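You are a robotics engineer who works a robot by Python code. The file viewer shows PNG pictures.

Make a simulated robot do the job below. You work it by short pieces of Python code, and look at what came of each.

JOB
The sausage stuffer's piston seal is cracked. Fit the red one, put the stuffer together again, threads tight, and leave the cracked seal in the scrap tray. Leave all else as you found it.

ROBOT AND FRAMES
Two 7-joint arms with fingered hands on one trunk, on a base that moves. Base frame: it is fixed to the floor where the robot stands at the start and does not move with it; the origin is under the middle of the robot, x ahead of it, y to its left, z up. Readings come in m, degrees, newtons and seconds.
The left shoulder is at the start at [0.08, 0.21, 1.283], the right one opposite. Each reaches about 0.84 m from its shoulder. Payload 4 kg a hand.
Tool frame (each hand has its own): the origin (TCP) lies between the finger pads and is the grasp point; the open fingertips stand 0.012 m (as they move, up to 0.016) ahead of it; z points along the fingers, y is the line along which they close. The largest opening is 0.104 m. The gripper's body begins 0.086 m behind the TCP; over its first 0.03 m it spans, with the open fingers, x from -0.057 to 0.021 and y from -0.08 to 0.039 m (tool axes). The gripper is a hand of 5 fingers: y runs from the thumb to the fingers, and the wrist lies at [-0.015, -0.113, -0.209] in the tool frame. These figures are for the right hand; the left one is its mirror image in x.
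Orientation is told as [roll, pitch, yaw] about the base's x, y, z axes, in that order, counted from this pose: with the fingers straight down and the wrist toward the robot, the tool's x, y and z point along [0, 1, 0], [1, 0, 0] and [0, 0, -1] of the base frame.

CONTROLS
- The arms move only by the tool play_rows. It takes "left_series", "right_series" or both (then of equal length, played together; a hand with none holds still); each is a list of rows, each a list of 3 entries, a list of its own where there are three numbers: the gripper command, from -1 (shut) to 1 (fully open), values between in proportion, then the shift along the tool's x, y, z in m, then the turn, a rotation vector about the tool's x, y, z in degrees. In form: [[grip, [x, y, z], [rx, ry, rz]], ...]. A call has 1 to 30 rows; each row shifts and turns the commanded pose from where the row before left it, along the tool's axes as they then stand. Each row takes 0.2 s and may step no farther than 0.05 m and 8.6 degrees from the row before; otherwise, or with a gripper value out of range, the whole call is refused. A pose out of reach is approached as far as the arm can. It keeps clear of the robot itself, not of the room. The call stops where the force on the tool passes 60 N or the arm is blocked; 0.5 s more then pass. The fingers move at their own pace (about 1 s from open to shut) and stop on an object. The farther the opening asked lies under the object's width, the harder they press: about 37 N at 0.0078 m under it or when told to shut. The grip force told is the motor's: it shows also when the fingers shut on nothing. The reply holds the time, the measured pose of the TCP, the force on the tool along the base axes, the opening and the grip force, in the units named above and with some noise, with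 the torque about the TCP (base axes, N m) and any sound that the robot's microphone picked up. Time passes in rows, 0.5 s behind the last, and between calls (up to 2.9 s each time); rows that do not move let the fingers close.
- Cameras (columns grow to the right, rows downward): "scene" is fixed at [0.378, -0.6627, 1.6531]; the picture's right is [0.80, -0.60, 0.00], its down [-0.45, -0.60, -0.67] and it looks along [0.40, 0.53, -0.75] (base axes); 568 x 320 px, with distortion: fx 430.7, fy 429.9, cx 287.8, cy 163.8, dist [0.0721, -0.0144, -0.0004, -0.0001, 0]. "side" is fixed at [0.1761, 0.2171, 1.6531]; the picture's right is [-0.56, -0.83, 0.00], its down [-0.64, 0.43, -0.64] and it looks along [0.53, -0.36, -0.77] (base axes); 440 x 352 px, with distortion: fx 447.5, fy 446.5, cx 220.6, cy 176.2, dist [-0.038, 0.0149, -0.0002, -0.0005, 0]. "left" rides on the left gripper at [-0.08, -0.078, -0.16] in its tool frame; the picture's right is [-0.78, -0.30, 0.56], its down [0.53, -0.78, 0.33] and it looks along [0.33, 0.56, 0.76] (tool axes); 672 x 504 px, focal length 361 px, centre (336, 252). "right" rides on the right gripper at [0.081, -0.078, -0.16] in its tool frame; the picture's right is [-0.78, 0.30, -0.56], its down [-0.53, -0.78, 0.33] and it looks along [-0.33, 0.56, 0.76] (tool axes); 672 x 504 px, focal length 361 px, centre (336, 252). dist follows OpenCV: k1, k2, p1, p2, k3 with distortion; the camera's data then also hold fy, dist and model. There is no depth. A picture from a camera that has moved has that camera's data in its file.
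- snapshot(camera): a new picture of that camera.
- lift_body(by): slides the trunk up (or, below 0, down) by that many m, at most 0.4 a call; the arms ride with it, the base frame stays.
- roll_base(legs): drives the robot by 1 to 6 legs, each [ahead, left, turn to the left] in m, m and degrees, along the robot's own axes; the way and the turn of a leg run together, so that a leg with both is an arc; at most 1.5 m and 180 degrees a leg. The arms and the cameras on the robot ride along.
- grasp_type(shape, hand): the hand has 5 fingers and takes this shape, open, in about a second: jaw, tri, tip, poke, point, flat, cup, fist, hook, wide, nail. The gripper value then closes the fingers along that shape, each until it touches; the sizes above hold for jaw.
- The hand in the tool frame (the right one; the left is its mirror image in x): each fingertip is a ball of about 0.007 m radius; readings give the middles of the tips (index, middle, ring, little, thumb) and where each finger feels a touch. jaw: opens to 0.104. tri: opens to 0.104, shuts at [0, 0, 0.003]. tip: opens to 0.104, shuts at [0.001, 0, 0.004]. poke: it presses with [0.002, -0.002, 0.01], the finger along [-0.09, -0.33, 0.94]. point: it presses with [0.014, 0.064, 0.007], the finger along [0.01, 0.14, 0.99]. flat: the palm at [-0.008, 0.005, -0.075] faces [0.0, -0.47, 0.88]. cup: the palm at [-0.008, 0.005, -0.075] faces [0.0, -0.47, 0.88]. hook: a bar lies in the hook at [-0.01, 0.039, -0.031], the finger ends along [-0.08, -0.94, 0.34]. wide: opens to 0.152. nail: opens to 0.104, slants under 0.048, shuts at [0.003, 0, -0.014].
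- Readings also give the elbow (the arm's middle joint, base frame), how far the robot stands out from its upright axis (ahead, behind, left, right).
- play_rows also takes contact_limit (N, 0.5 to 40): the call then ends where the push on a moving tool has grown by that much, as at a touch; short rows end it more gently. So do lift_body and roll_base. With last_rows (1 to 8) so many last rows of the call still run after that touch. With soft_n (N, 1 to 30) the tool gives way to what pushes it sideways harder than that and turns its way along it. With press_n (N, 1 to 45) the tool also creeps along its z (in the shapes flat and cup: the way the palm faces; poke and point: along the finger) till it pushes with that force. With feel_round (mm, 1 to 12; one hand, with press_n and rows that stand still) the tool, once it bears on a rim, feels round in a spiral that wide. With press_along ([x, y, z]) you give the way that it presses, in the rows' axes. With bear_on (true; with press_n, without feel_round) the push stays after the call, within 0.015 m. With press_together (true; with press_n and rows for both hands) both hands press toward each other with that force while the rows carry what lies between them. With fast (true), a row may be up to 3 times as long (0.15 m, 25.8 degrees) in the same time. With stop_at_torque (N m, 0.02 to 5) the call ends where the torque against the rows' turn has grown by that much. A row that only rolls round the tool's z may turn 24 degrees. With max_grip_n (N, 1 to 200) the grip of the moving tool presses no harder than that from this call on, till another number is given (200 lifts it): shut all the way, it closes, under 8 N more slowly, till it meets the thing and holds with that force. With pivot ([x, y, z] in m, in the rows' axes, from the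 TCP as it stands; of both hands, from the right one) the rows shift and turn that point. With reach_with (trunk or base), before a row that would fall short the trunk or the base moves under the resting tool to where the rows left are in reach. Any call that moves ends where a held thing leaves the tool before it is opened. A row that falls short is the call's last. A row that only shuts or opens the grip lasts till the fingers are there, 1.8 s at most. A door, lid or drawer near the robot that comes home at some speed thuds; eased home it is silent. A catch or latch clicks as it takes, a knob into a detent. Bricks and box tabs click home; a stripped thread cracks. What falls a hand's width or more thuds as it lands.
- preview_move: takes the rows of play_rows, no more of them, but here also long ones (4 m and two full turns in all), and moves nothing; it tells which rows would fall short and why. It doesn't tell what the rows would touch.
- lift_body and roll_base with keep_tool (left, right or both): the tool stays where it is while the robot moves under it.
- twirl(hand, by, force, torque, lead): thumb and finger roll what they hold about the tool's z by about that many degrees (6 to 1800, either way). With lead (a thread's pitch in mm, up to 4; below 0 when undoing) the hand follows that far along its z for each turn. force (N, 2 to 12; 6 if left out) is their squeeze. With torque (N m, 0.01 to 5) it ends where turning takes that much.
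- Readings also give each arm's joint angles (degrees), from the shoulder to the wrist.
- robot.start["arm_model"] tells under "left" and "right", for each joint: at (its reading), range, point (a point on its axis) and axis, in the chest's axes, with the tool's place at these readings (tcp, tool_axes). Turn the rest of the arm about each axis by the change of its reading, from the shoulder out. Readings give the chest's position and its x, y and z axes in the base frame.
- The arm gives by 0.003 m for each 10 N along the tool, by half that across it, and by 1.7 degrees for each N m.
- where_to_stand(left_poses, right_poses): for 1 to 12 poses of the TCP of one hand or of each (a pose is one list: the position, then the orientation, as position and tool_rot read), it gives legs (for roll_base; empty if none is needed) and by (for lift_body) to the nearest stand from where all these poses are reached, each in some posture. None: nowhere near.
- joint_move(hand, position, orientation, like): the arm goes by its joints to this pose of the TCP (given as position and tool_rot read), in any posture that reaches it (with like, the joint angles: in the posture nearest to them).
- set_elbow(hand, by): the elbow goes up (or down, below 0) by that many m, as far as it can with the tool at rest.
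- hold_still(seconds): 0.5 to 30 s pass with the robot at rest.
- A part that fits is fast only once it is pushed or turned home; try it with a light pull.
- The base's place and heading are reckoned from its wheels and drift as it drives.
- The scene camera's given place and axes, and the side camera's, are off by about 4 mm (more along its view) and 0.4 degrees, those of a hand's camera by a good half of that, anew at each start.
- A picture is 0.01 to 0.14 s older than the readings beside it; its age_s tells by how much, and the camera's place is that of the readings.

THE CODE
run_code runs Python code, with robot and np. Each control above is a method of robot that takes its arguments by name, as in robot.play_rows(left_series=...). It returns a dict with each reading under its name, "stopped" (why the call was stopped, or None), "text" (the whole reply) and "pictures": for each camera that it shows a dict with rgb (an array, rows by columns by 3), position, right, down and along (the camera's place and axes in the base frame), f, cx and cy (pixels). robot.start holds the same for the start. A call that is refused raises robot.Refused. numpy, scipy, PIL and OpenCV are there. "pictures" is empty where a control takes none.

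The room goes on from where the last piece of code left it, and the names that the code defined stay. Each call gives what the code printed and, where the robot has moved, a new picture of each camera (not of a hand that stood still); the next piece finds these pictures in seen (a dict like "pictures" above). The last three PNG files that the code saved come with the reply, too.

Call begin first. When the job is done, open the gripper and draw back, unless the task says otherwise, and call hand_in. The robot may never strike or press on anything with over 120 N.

Request:
begin()

```text
The code runs in /workdir/runs/start0.
time_s: 0.0
left_position: [0.5286, 0.1756, 0.9756]
left_tool_rot: [0.0, 0.1, 0.1]
left_wrist_force: [0.3, -0.3, 1.1]
left_moment: [0.04, -0.02, -0.01]
left_finger_gap: 0.1036
left_gripper_force: 0.1
left_shape: jaw
left_fingertips: [[-0.0056, 0.0576, 0.0026], [0.0112, 0.0588, 0.0041], [0.0279, 0.0598, 0.0001], [0.0426, 0.0574, -0.0188], [-0.0002, -0.0592, 0.0017]]
left_joint angles: [-2.8, 23.0, -0.5, 101.8, -1.8, -87.8, 2.8]
left_elbow: [0.1799, 0.2062, 1.0008]
right_position: [0.3636, -0.2254, 1.0388]
right_tool_rot: [0.0, 0.1, -0.1]
right_wrist_force: [-0.7, 0.5, 0.1]
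right_moment: [-0.02, 0.03, -0.03]
right_finger_gap: 0.1035
right_gripper_force: 0.1
right_shape: jaw
right_fingertips: [[0.0058, 0.0579, 0.0028], [-0.012, 0.0587, 0.0036], [-0.0285, 0.0583, 0.0004], [-0.0423, 0.0573, -0.0189], [0.0, -0.059, 0.0025]]
right_joint angles: [-9.5, 9.5, 20.8, 138.7, 4.3, -111.3, -9.3]
right_elbow: [0.1083, -0.1989, 0.9869]
trunk travel left (down, up): [-0.658, 0.182]
robot x, y, heading: [-0.0037, -0.0009, 0.0]
stands out: [0.605, 0.27, 0.278, 0.288]
chest position: [0.0023, -0.0005, 1.2836]
chest axes: [[1.0, 0.0, -0.002], [0.0, 1.0, 0.0001], [0.002, -0.0001, 1.0]]
at 0 s; pictures: scene, right, left, side
```

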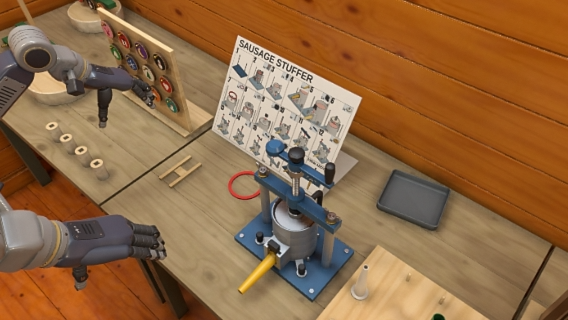

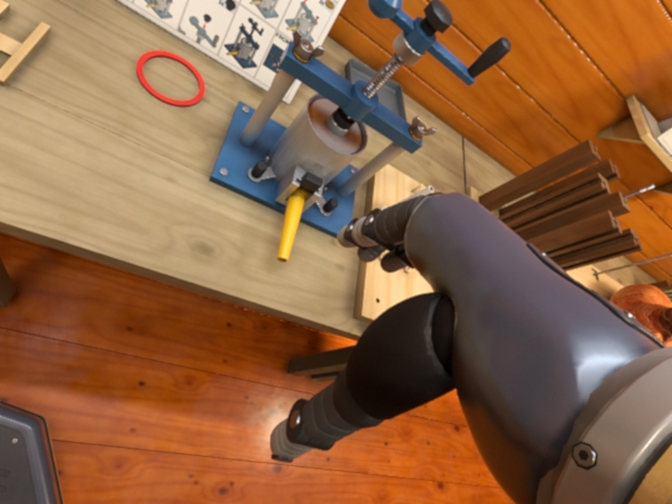

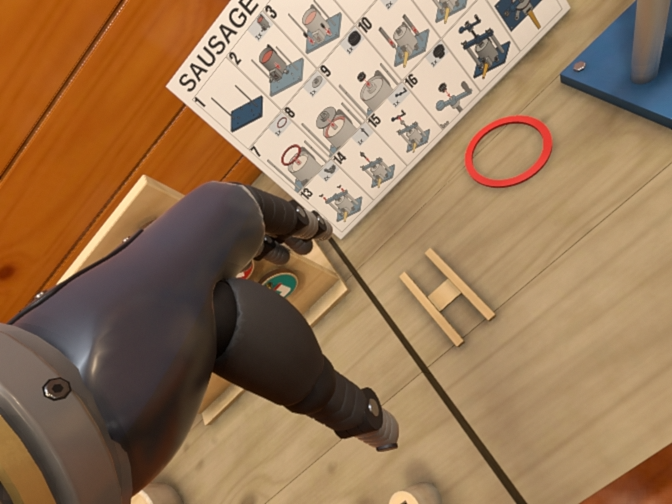

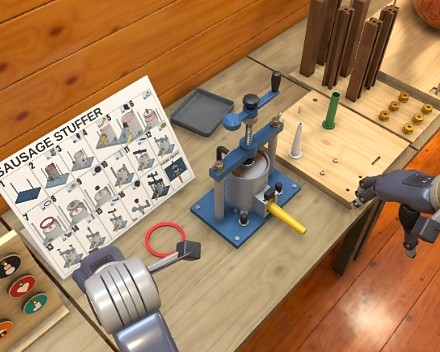

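```python
import numpy as np, cv2, os
from PIL import Image
print(robot.start.keys())
for k,v in robot.start['pictures'].items():
    print(k, {a:(b if a!='rgb' else b.shape) for a,b in v.items()})
print(robot.start['arm_model'])
def zoom(pic, box=None, s=3, name='z.png'):
    im = pic['rgb'] if isinstance(pic,dict) else pic
    if box is not None:
        x0,y0,x1,y1=box; im=im[y0:y1,x0:x1]
    im=cv2.resize(np.ascontiguousarray(im),None,fx=s,fy=s,interpolation=cv2.INTER_CUBIC)
    Image.fromarray(im).save(name)
P=robot.start['pictures']
zoom(P['scene'],(190,20,470,320),4,'a.png')
zoom(P['side'],(0,50,340,290),4,'b.png')
zoom(P['right'],(120,0,530,280),3,'c.png')
```

```text
dict_keys(['stopped', 'text', 'time_s', 'left_position', 'left_tool_rot', 'left_wrist_force', 'left_moment', 'left_finger_gap', 'left_gripper_force', 'left_shape', 'left_fingertips', 'left_joint angles', 'left_elbow', 'right_position', 'right_tool_rot', 'right_wrist_force', 'right_moment', 'right_finger_gap', 'right_gripper_force', 'right_shape', 'right_fingertips', 'right_joint angles', 'right_elbow', 'trunk travel left (down, up)', 'robot x, y, heading', 'stands out', 'chest position', 'chest axes', 'pictures', 'arm_model'])
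scene {'position': array([ 0.378 , -0.6627,  1.6531]), 'right': array([ 0.8023, -0.5969,  0.    ]), 'down': array([-0.4458, -0.5991, -0.6651]), 'along': array([ 0.397 ,  0.5336, -0.7467]), 'f': 430.7, 'cx': 287.8, 'cy': 163.8, 'fy': 429.9, 'dist': array([ 0.0721, -0.0144, -0.0004, -0.0001,  0.    ]), 'model': 'radial', 'age_s': 0.022, 'rgb': (320, 568, 3)}
right {'position': array([ 0.2858, -0.1451,  1.1992]), 'right': array([ 0.2962, -0.7771,  0.5554]), 'down': array([-0.7783, -0.5333, -0.3312]), 'along': array([ 0.5536, -0.3342, -0.7627]), 'f': 360.6, 'cx': 336.0, 'cy': 252.0, 'age_s': 0.038, 'rgb': (504, 672, 3)}
left {'position': array([0.4504, 0.0954, 1.1362]), 'right': array([-0.2947, -0.7773, -0.556 ]), 'down': array([-0.7779,  0.533 , -0.3328]), 'along': array([ 0.555 ,  0.3344, -0.7617]), 'f': 360.6, 'cx': 336.0, 'cy': 252.0, 'age_s': 0.024, 'rgb': (504, 672, 3)}
side {'position': array([0.1761, 0.2171, 1.6531]), 'right': array([-0.5601, -0.8284,  0.    ]), 'down': array([-0.6375,  0.431 , -0.6387]), 'along': array([ 0.5291, -0.3577, -0.7695]), 'f': 447.5, 'cx': 220.6, 'cy': 176.2, 'fy': 446.5, 'dist': array([-0.038 ,  0.0149, -0.0002, -0.0005,  0.    ]), 'model': 'radial', 'age_s': 0.045, 'rgb': (352, 440, 3)}
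{'left': {'at': [-2.84, 22.96, -0.52, 101.81, -1.84, -87.76, 2.84], 'range': [[-107.0, 107.0], [-66.0, 124.0], [-147.0, 147.0], [2.0, 147.0], [-164.0, 164.0], [-115.0, 115.0], [-172.0, 172.0]], 'point': [[0.0773, 0.2101, 0.0702], [0.0775, 0.2101, 0.0002], [0.1127, 0.2083, -0.0826], [0.1765, 0.2054, -0.2836], [0.2437, 0.2012, -0.2123], [0.4108, 0.1911, -0.0957], [0.4531, 0.1911, -0.1515]], 'axis': [[-0.002, 0.0001, 1.0], [-0.0495, -0.9988, 0.0], [-0.3914, 0.0194, 0.92], [-0.0578, -0.9983, -0.0036], [-0.8189, 0.0495, -0.5718], [-0.0394, -0.9988, -0.03], [-0.6041, -0.0001, 0.7969]], 'slides': [False, False, False, False, False, False, False], 'tcp': [0.5248, 0.1761, -0.3046], 'tool_axes': [[-0.0001, 1.0, 0.0], [1.0, 0.0001, 0.0029], [0.0029, 0.0, -1.0]]}, 'right': {'at': [-9.48, 9.53, 20.77, 138.73, 4.25, -111.27, -9.27], 'range': [[-107.0, 107.0], [-66.0, 124.0], [-147.0, 147.0], [2.0, 147.0], [-164.0, 164.0], [-115.0, 115.0], [-172.0, 172.0]], 'point': [[0.0773, -0.2099, 0.0703], [0.0775, -0.2099, 0.0003], [0.0923, -0.2075, -0.0885], [0.1077, -0.1978, -0.2986], [0.1403, -0.2097, -0.2069], [0.2452, -0.2405, -0.0347], [0.2874, -0.2404, -0.0905]], 'axis': [[0.002, -0.0001, -1.0], [0.1647, -0.9863, 0.0004], [0.1652, 0.0272, -0.9859], [-0.1909, -0.9798, -0.059], [0.514, -0.151, 0.8444], [-0.1284, -0.9868, -0.0983], [0.6039, 0.0008, -0.797]], 'slides': [False, False, False, False, False, False, False], 'tcp': [0.3592, -0.2253, -0.2436], 'tool_axes': [[0.0, 1.0, 0.001], [1.0, 0.0, 0.0027], [0.0027, 0.001, -1.0]]}}
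at 0 s; pictures: a.png, b.png, c.png
```

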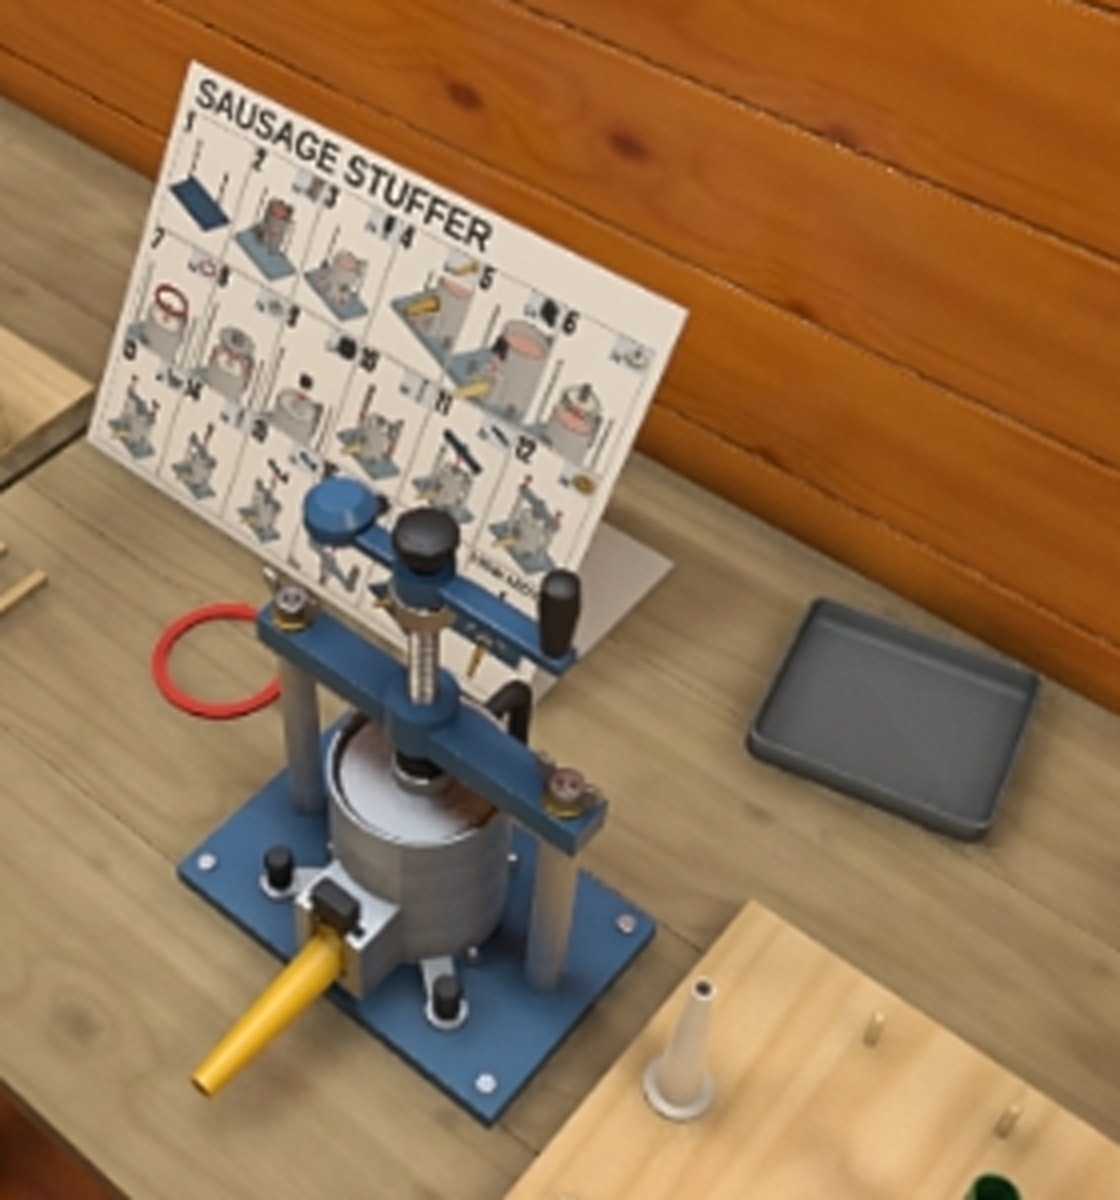

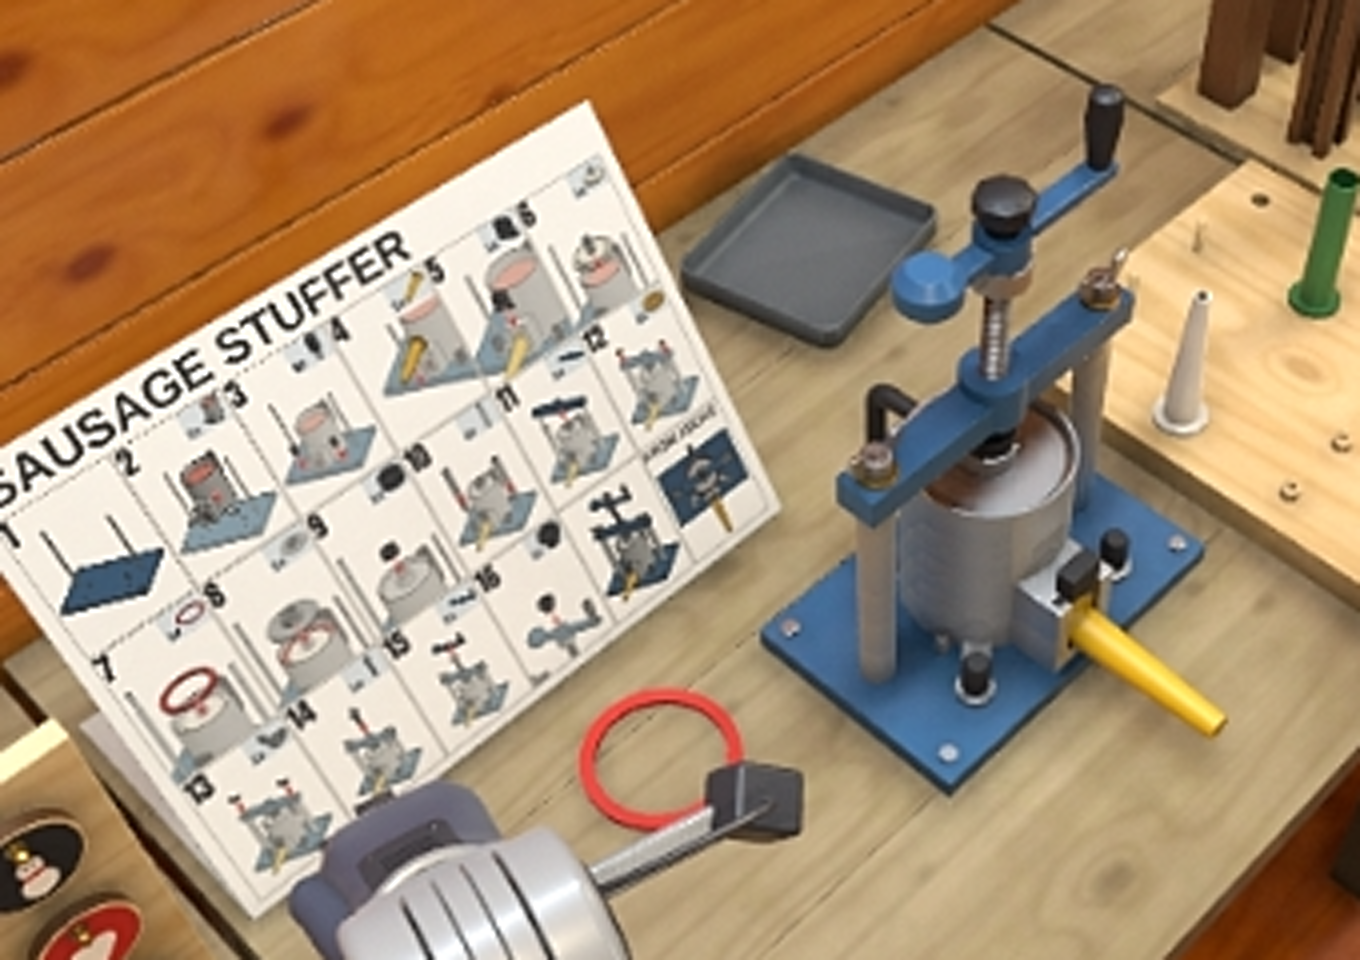

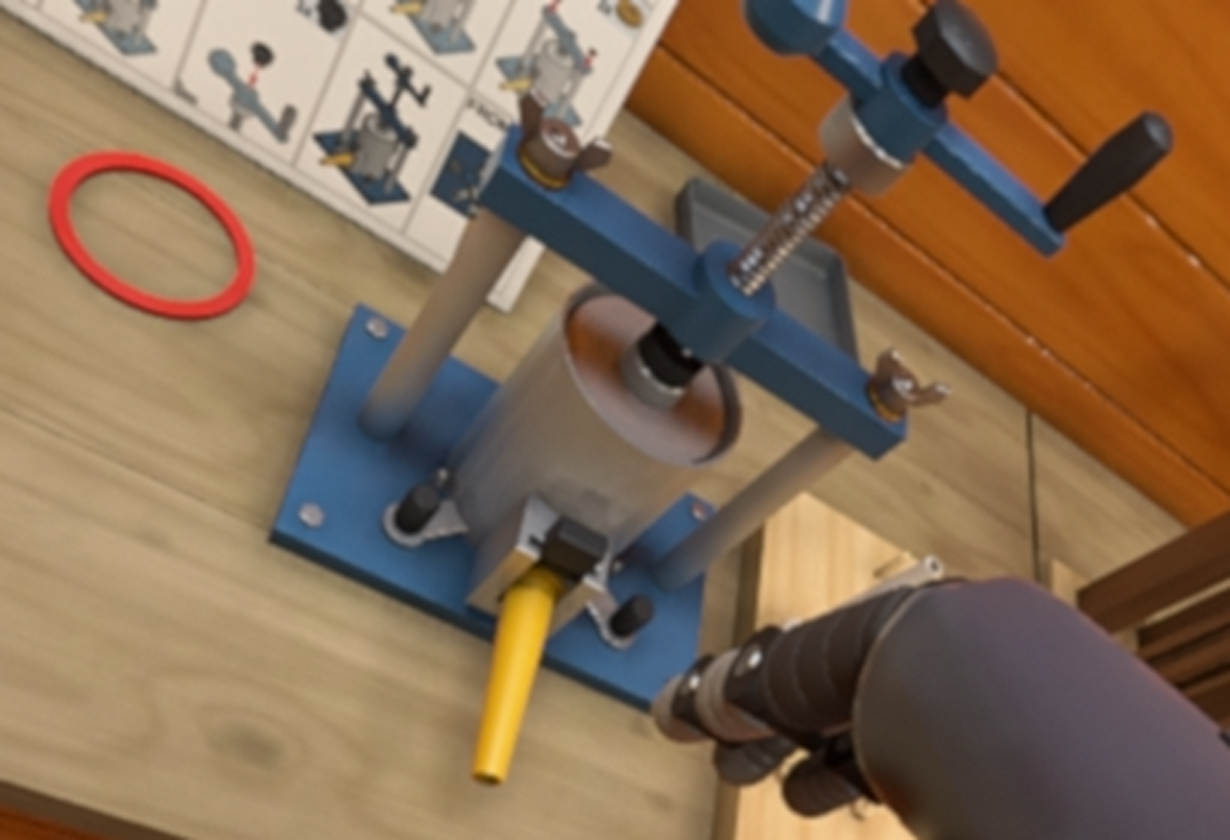

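```python
from scipy.spatial.transform import Rotation as Rot
R0=np.array([[0,1,0],[1,0,0],[0,0,-1.]]).T
def rpy2R(r): return Rot.from_euler('xyz',r,degrees=True).as_matrix()@R0
def R2rpy(R): return Rot.from_matrix(R@R0.T).as_euler('xyz',degrees=True)
def ray(pic,uv):
    fx=pic['f']; fy=pic.get('fy',fx)
    K=np.array([[fx,0,pic['cx']],[0,fy,pic['cy']],[0,0,1]])
    d=pic.get('dist',None)
    if d is None: x=(uv[0]-pic['cx'])/fx; y=(uv[1]-pic['cy'])/fy
    else: x,y=cv2.undistortPoints(np.array([[uv]],float),K,np.array(d,float))[0,0]
    v=x*np.array(pic['right'])+y*np.array(pic['down'])+np.array(pic['along'])
    return np.array(pic['position']),v/np.linalg.norm(v)
def proj(pic,p):
    p=np.atleast_2d(p)-np.array(pic['position'])
    x=p@pic['right'];y=p@pic['down'];z=p@pic['along']
    x=x/z;y=y/z
    d=pic.get('dist',None)
    if d is not None:
        r2=x*x+y*y;k=1+d[0]*r2+d[1]*r2*r2+d[4]*r2**3
        x,y=x*k+2*d[2]*x*y+d[3]*(r2+2*x*x), y*k+d[2]*(r2+2*y*y)+2*d[3]*x*y
    o=np.stack([pic['f']*x+pic['cx'],pic.get('fy',pic['f'])*y+pic['cy']],1)
    return o if len(o)>1 else o[0]
def tri(*obs):
    A=np.zeros((3,3));b=np.zeros(3)
    for pic,uv in obs:
        o,v=ray(pic,uv);M=np.eye(3)-np.outer(v,v);A+=M;b+=M@o
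    p=np.linalg.solve(A,b)
    return np.round(p,4),[round(float(np.linalg.norm(proj(pic,p)-uv)),1) for pic,uv in obs]
def onz(pic,uv,z):
    o,v=ray(pic,uv);return np.round(o+v*(z-o[2])/v[2],4)
sc=lambda u,v:(P['scene'],(190+(u+.5)/4-.5,20+(v+.5)/4-.5))
sd=lambda u,v:(P['side'],(0+(u+.5)/4-.5,50+(v+.5)/4-.5))
rt=lambda u,v:(P['right'],(120+(u+.5)/3-.5,0+(v+.5)/3-.5))
print('knob top',tri(sc(425,535),sd(1003,198),rt(965,42)))
print('handle top',tri(sc(562,582),sd(1105,95),rt(1155,130)))
print('wing L',tri(sc(292,598),sd(875,457),rt(560,137)))
print('wing R',tri(sc(567,785),sd(1100,282),rt(903,385)))
print('base FL screw',tri(sc(206,861),sd(948,752),rt(311,514)))
print('base FR screw',tri(sc(486,1083),sd(1178,543)))
print('base BL screw',tri(sd(790,627),rt(376,327)))
print('base BR screw',tri(sc(626,923),rt(701,511)))
print('nozzle tip',tri(sc(203,1085),sd(1218,727),rt(488,778)))
print('ring',tri(sc(222,660),sd(662,758),rt(152,235)))
print('card TR',tri(sc(688,312),sd(588,100)))
print('card BL',tri(sc(88,440),sd(253,917)))
print('card BR',tri(sd(780,512),rt(507,310)))
print('tray c',tri(sc(752,735),sd(832,335)), tri(sc(820,600),sd(685,265)),tri(sc(1040,678),sd(795,157)),tri(sc(985,828),sd(935,210)))
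```

```text
knob top (array([ 0.7227, -0.2243,  1.0554]), [0.6, 0.5, 0.8])
handle top (array([ 0.7403, -0.3003,  1.0769]), [1.4, 1.1, 1.6])
wing L (array([ 0.7028, -0.1308,  0.9356]), [1.2, 1.1, 0.9])
wing R (array([ 0.7432, -0.3162,  0.9344]), [1.5, 1.0, 1.0])
base FL screw (array([ 0.6272, -0.131 ,  0.7391]), [1.4, 1.1, 1.3])
base FR screw (array([ 0.674 , -0.3481,  0.7414]), [1.7, 1.5])
base BL screw (array([ 0.7526, -0.1017,  0.7432]), [0.2, 0.4])
base BR screw (array([ 0.8078, -0.3187,  0.7387]), [1.0, 1.3])
nozzle tip (array([ 0.5421, -0.2639,  0.7613]), [2.3, 1.5, 1.4])
ring (array([0.7279, 0.009 , 0.7234]), [1.2, 1.0, 1.6])
card TR (array([ 0.9976, -0.1234,  0.9874]), [0.7, 0.8])
card BL (array([0.7649, 0.2536, 0.7254]), [0.6, 0.8])
card BR (array([ 0.8466, -0.1525,  0.7298]), [0.3, 0.4])
tray c (array([ 0.9614, -0.2653,  0.7433]), [1.8, 1.7]) (array([ 1.0782, -0.2121,  0.7489]), [1.3, 1.3]) (array([ 1.1408, -0.3468,  0.7492]), [2.2, 1.9]) (array([ 1.0252, -0.4021,  0.7473]), [1.2, 1.0])
at 0 s; pictures: none, as the robot has not moved
```

```python
S=dict(robot.start)
G={'left':1.0,'right':1.0}
def upd(r):
    global S
    for k,v in r.items():
        if k!='pictures': S[k]=v
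    return r
def pose(h): return np.array(S[h+'_position'],float), rpy2R(S[h+'_tool_rot'])
def mkrows(p0,R0_,p1,R1,g,step=0.04,ang=8.0,nmin=1):
    rv=Rot.from_matrix(R0_.T@R1).as_rotvec(degrees=True)
    n=int(max(nmin,np.ceil(np.linalg.norm(p1-p0)/step),np.ceil(np.linalg.norm(rv)/ang)))
    rows=[];R=R0_.copy();dR=Rot.from_rotvec(rv/n,degrees=True).as_matrix()
    for i in range(n):
        rows.append([float(g),[float(x) for x in R.T@(p1-p0)/n],[float(x) for x in rv/n]]);R=R@dR
    return rows
def brief(h,r=None):
    r=r or S
    print(h,'t',S['time_s'],'p',S[h+'_position'],'rot',S[h+'_tool_rot'],'F',S[h+'_wrist_force'],'M',S[h+'_moment'],'gap',S[h+'_finger_gap'],'gf',S[h+'_gripper_force'],'stop',S['stopped'])
KNOWN=('time_s','left_','right_','trunk travel','robot x','stands out','chest ')
def extra(r):
    for l in r['text'].split('\n'):
        if l.strip() and not l.startswith(KNOWN): print('   >>',l)
        elif 'touch' in l.split(':')[0]: print('   >>',l)
def play(h,rows,quiet=False,**kw):
    r=None
    for i in range(0,len(rows),30):
        r=upd(robot.play_rows(**{h+'_series':rows[i:i+30]},**kw))
        G[h]=rows[min(i+29,len(rows)-1)][0]
        if r['stopped']: break
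    if not quiet: brief(h); extra(r)
    return r
def move(h,p=None,R=None,g=None,step=0.04,ang=8.0,nmin=1,hold=0,quiet=False,**kw):
    p0,Ra=pose(h)
    p=p0 if p is None else np.array(p,float)
    if R is None: R=Ra
    elif np.shape(R)==(3,): R=rpy2R(R)
    g=G[h] if g is None else g
    rows=mkrows(p0,Ra,p,R,g,step,ang,nmin)+[[g,[0,0,0],[0,0,0]]]*hold
    return play(h,rows,quiet,**kw)
def prev(h,p,R,g=1):
    p0,Ra=pose(h)
    if np.shape(R)==(3,): R=rpy2R(R)
    rows=mkrows(p0,Ra,np.array(p,float),R,g,0.1,20)
    r=robot.preview_move(**{h+'_series':rows}); print(r['text'])
def snap(c):
    r=robot.snapshot(camera=c); return r['pictures'][c]
CAM={'left':(np.array([-0.08,-0.078,-0.16]),None),'right':(np.array([0.081,-0.078,-0.16]),None)}
for h in ('left','right'):
    p,R=pose(h);c=P[h]
    CAM[h]=(R.T@(c['position']-p), R.T@np.stack([c['right'],c['down'],c['along']],1))
print(CAM)
def campose(h,cpos,look,down):
    a=np.array(look,float)-cpos;a/=np.linalg.norm(a)
    d=np.array(down,float);d=d-a*(d@a);d/=np.linalg.norm(d)
    Rc=np.stack([np.cross(d,a),d,a],1)
    R=Rc@np.linalg.inv(CAM[h][1]); U,_,Vt=np.linalg.svd(R);R=U@Vt
    return cpos-R@CAM[h][0],R
cc=np.array([0.881,0.065,0.857]);cn=np.array([-0.85,-0.17,0.5])
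for dn in ([0,0,-1],[0,0.6,-1],[0,1,-1]):
    p,R=campose('left',cc+cn*0.33,cc,dn);print(p,R2rpy(R),(p-cc)@cn);prev('left',p,R)
```

```text
{'left': (array([-0.08006339, -0.07862004, -0.16046303]), array([[-0.77678447,  0.53435688,  0.33343083],
       [-0.29508534, -0.77638653,  0.55691136],
       [ 0.55651587,  0.33415556,  0.76072917]])), 'right': (array([ 0.08016409, -0.07821986, -0.16026372]), array([[-0.77658185, -0.53465758, -0.33323328],
       [ 0.29658603, -0.77678879,  0.55551276],
       [-0.55591849,  0.33255626,  0.76173161]]))}
[0.74748921 0.03431361 0.89516168] [-43.2328325  -23.22111745  30.0382512 ] 0.13778169520314454
every row is in reach
left fingertips at the last pose, as now bent (base frame): [[0.795, 0.055, 0.922], [0.794, 0.068, 0.911], [0.79, 0.083, 0.903], [0.775, 0.102, 0.905], [0.701, 0.006, 0.872]]
[0.74545388 0.055909   0.89904405] [ -9.14062722 -24.57045955  -2.60790592] 0.13778169520314443
every row is in reach
left fingertips at the last pose, as now bent (base frame): [[0.798, 0.047, 0.923], [0.801, 0.064, 0.92], [0.802, 0.081, 0.922], [0.793, 0.099, 0.936], [0.692, 0.058, 0.875]]
[0.74687018 0.06410574 0.90423864] [  4.7265877  -19.73758934 -15.81810985] 0.1377816952031444
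every row is in reach
left fingertips at the last pose, as now bent (base frame): [[0.798, 0.043, 0.923], [0.803, 0.06, 0.923], [0.807, 0.076, 0.929], [0.801, 0.091, 0.947], [0.693, 0.079, 0.884]]
at 0 s; pictures: scene, side
```

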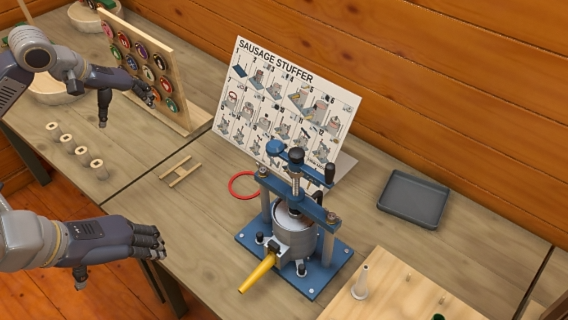

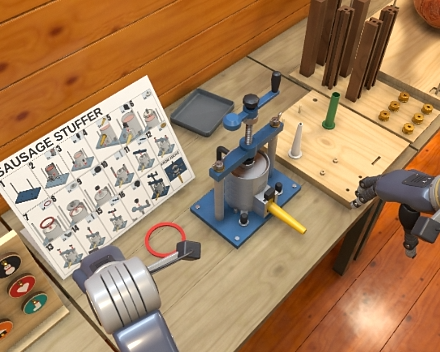

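```python
r=move('left',[0.72,0.13,0.89],[0,-20,0])
c=snap('left'); zoom(c,None,2,'a.png')
```

```text
left t 1.8 p [0.7189, 0.129, 0.8911] rot [0.0, -20.1, -0.2] F [0.3, 0.6, 0.2] M [-0.01, 0.03, 0.01] gap 0.1036 gf 0.0 stop None
   >> left joints allow a turn about the tool's z of: [80.0, -70.0]
at 2 s; pictures: scene, left, side, a.png
```

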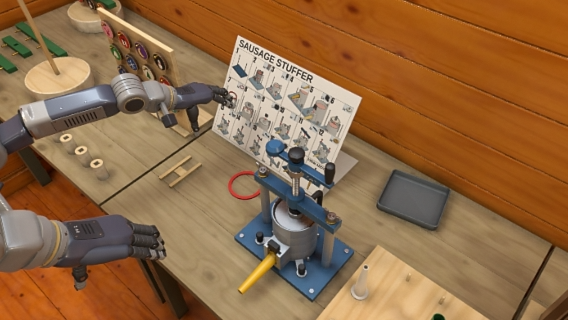

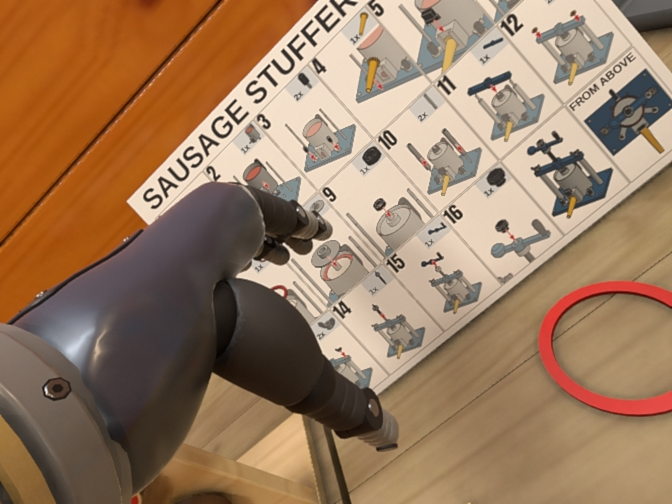

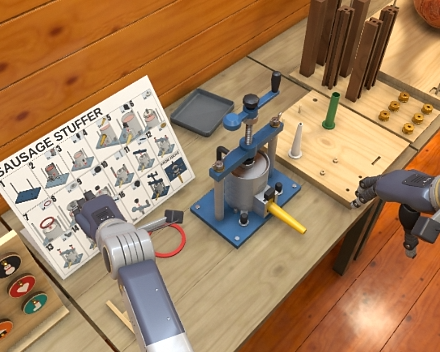

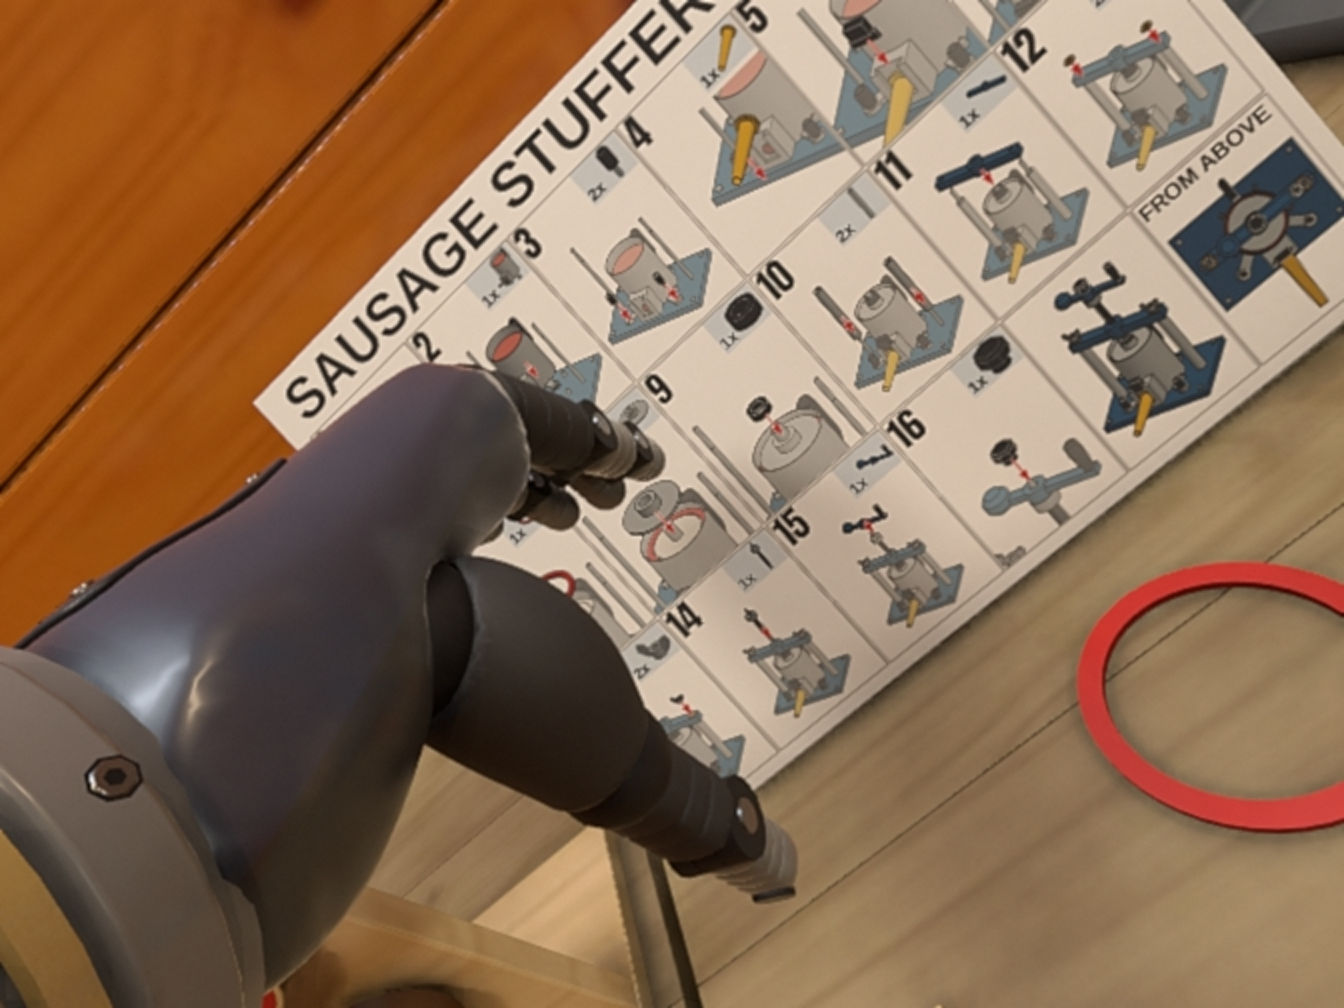

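```python
BL=np.array([0.7649,0.2536,0.7274]);BR=np.array([0.8466,-0.1525,0.7274]);TR=np.array([0.9976,-0.1234,0.9874])
def rect(pic,o,ex,ey,w,h,s):
    xs,ys=np.meshgrid(np.arange(int(w*s))/s,np.arange(int(h*s))/s)
    pts=o+xs.reshape(-1,1)*ex+ys.reshape(-1,1)*ey
    uv=proj(pic,pts).astype(np.float32)
    return cv2.remap(pic['rgb'],uv[:,0].reshape(xs.shape),uv[:,1].reshape(xs.shape),cv2.INTER_CUBIC)
ex=(BR-BL)/np.linalg.norm(BR-BL);ey=(BR-TR);ey-=ex*(ey@ex);ey/=np.linalg.norm(ey);TL=BL+(TR-BR)
cn=np.cross(ey,ex);print(cn)
move('left',[0.77,0.20,0.94],[0,-35,0])
c1=snap('left');Image.fromarray(rect(c1,TL,ex,ey,0.42,0.31,3600)).save('a.png')
move('left',[0.82,0.08,0.95],[0,-35,0])
c2=snap('left');Image.fromarray(rect(c2,TL,ex,ey,0.42,0.31,3600)).save('b.png')
```

```text
[-0.84382076 -0.16976153  0.50906537]
left t 3.5 p [0.7706, 0.2012, 0.9397] rot [-0.1, -34.6, 0.0] F [1.1, 0.2, -1.2] M [0.02, 0.04, -0.02] gap 0.1036 gf 0.2 stop None
   >> left joints allow a turn about the tool's z of: [0.0, -10.0]
left t 5.1 p [0.82, 0.0781, 0.9495] rot [0.0, -35.5, 0.1] F [-0.7, -1.0, -0.6] M [0.0, 0.0, 0.03] gap 0.1036 gf 0.0 stop None
   >> left joints allow a turn about the tool's z of: [0.0, 0.0]
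at 5 s; pictures: scene, left, side, a.png, b.png
```

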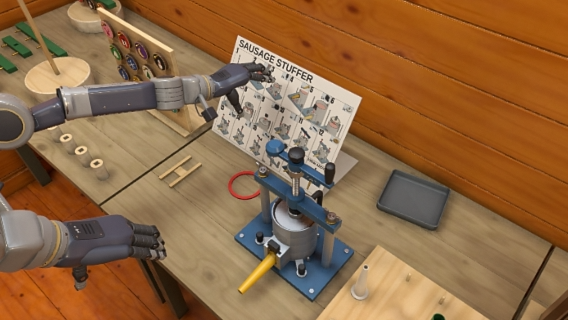

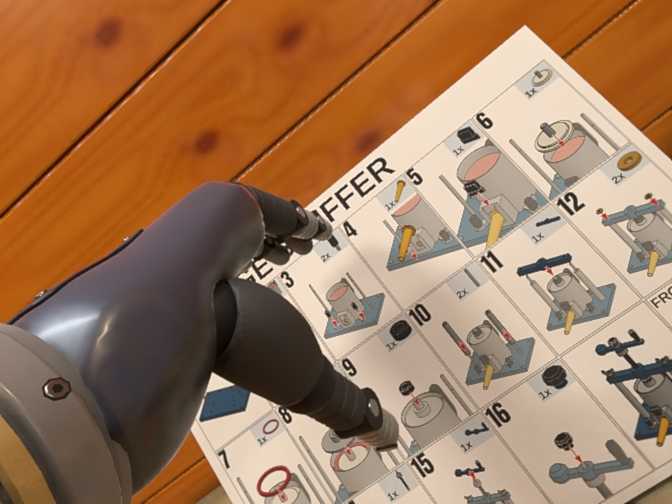

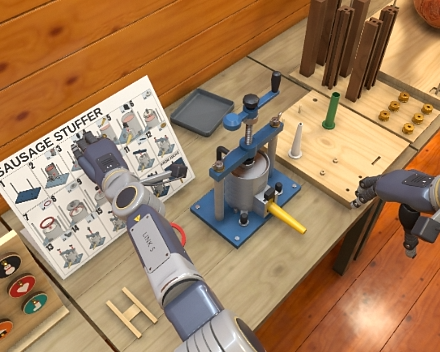

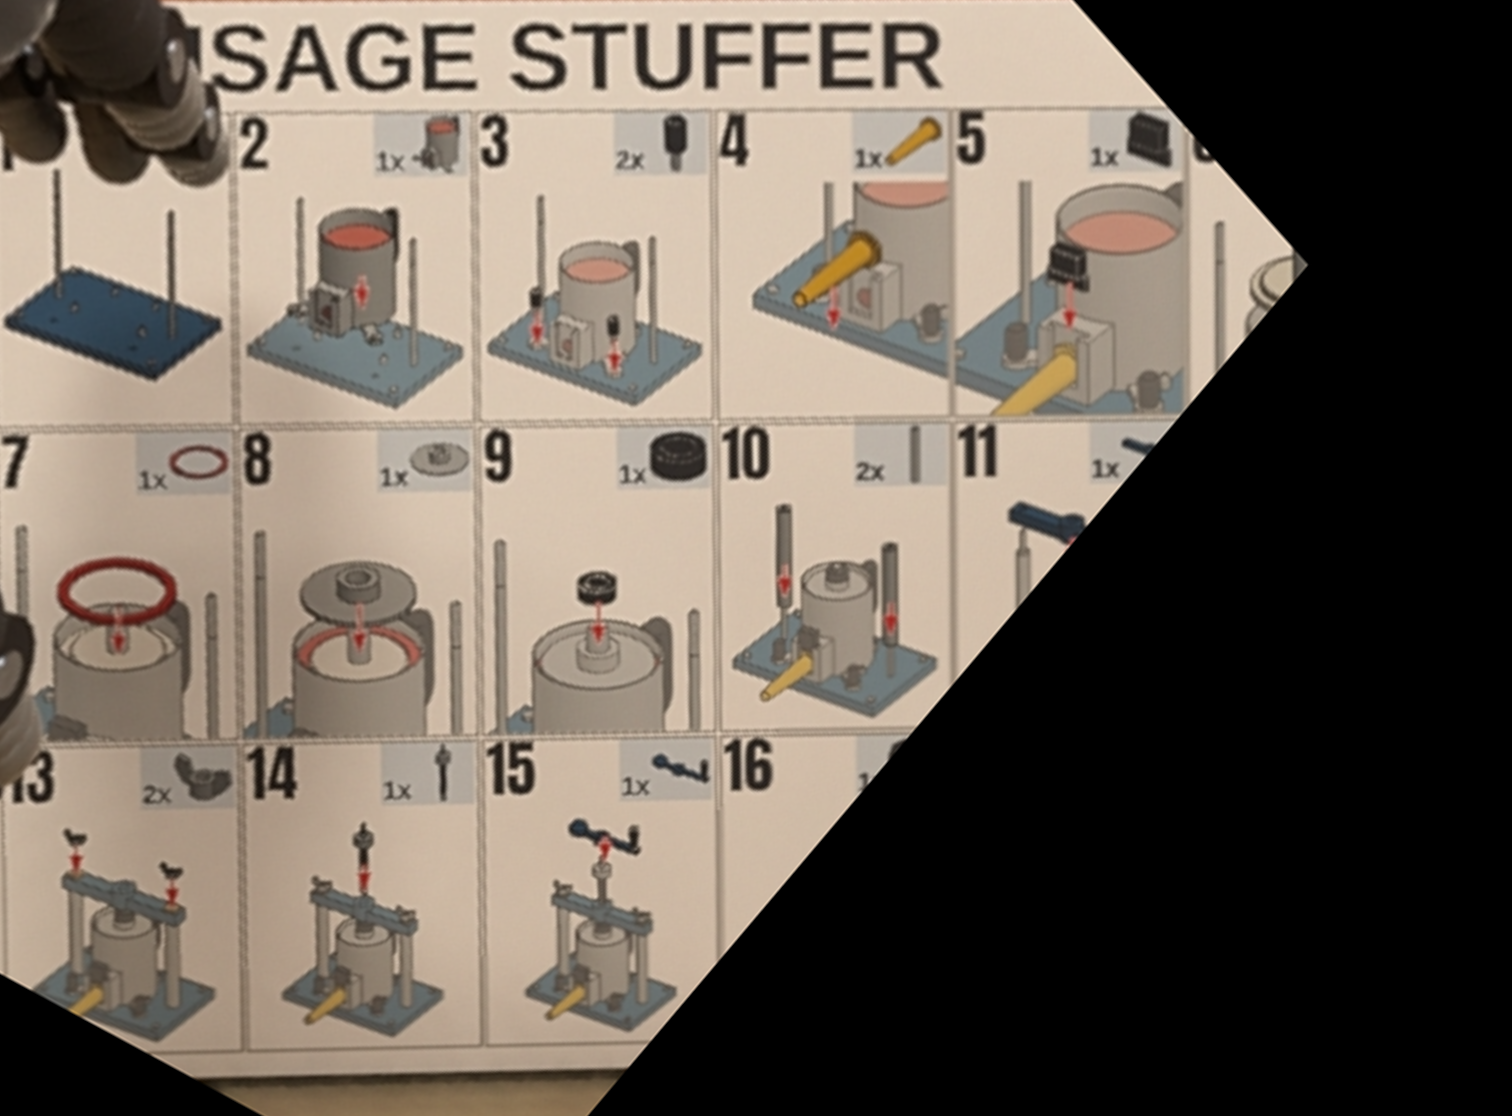

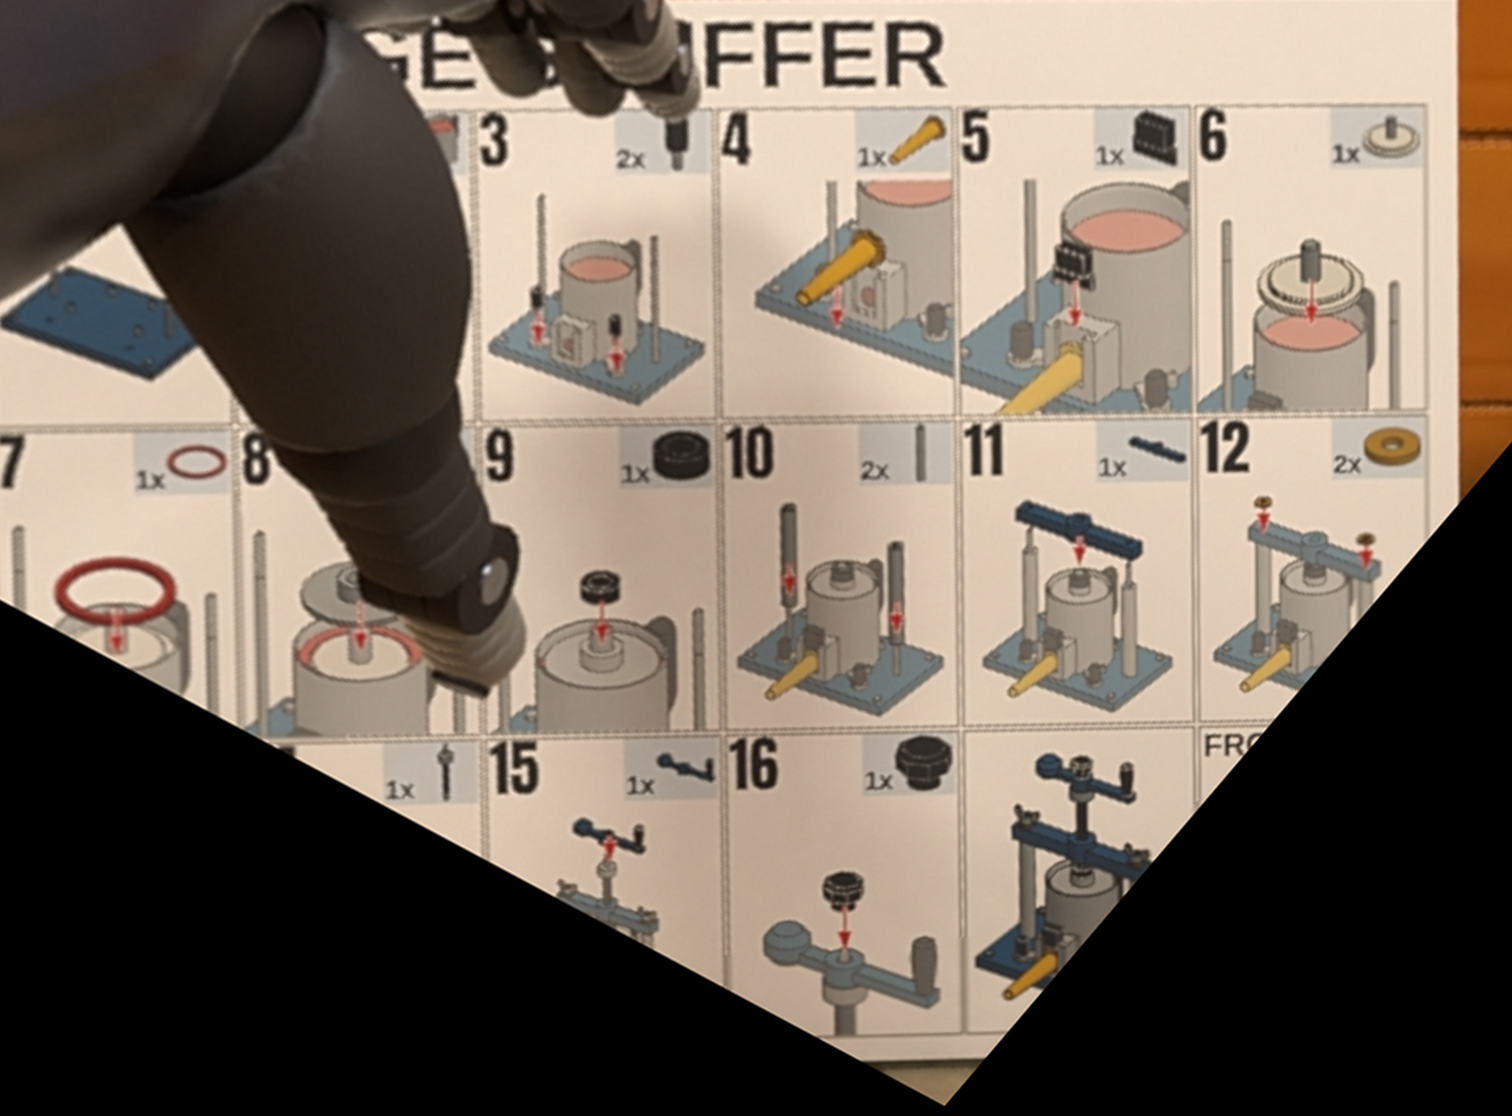

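```python
move('left',[0.72,0.10,0.95],[0,-20,0],quiet=True)
move('left',[0.56,0.12,0.98],[0,0,0])
sn=snap('scene');ss=snap('side')
def topmap(pic,z,x0=0.3,x1=1.25,y0=-0.7,y1=0.45,s=1000,grid=0.1):
    im=rect(pic,np.array([x1,y1,z]),np.array([0,-1,0]),np.array([-1,0,0]),y1-y0,x1-x0,s).copy()
    for x in np.arange(np.ceil(x0/grid)*grid,x1,grid):
        v=int(round((x1-x)*s));cv2.line(im,(0,v),(im.shape[1],v),(0,255,255),1);cv2.putText(im,'%.3f'%x,(0,v-2),0,0.45,(0,255,255))
    for y in np.arange(np.ceil(y0/grid)*grid,y1,grid):
        u=int(round((y1-y)*s));cv2.line(im,(u,0),(u,im.shape[0]),(0,255,255),1);cv2.putText(im,'%.3f'%y,(u+2,12),0,0.45,(0,255,255))
    return im
Image.fromarray(topmap(P['scene'],0.725)).save('a.png')
Image.fromarray(topmap(P['side'],0.725)).save('b.png')
print(robot.where_to_stand(right_poses=[[[0.743,-0.316,0.935],[0,0,12]],[[0.723,-0.224,0.86],[0,0,12]],[[1.0,-0.3,0.78],[0,0,0]]])['text'])
```

```text
left t 9.5 p [0.5595, 0.1198, 0.9799] rot [-0.1, 0.2, 0.5] F [0.3, 0.0, 0.1] M [0.03, 0.0, 0.0] gap 0.1036 gf 0.1 stop None
   >> left joints allow a turn about the tool's z of: [150.0, -140.0]
Traceback (most recent call last):
  File "code6", line 14, in <module>
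    print(robot.where_to_stand(right_poses=[[[0.743,-0.316,0.935],[0,0,12]],[[0.723,-0.224,0.86],[0,0,12]],[[1.0,-0.3,0.78],[0,0,0]]])['text'])
          ~~~~~~~~~~~~~~~~~~~~^^^^^^^^^^^^^^^^^^^^^^^^^^^^^^^^^^^^^^^^^^^^^^^^^^^^^^^^^^^^^^^^^^^^^^^^^^^^^^^^^^^^^^^^^^^^^^^^^^^^^^^^
Refused: a pose must be a list of 6 entries
at 10 s; pictures: scene, left, side, a.png, b.png
```

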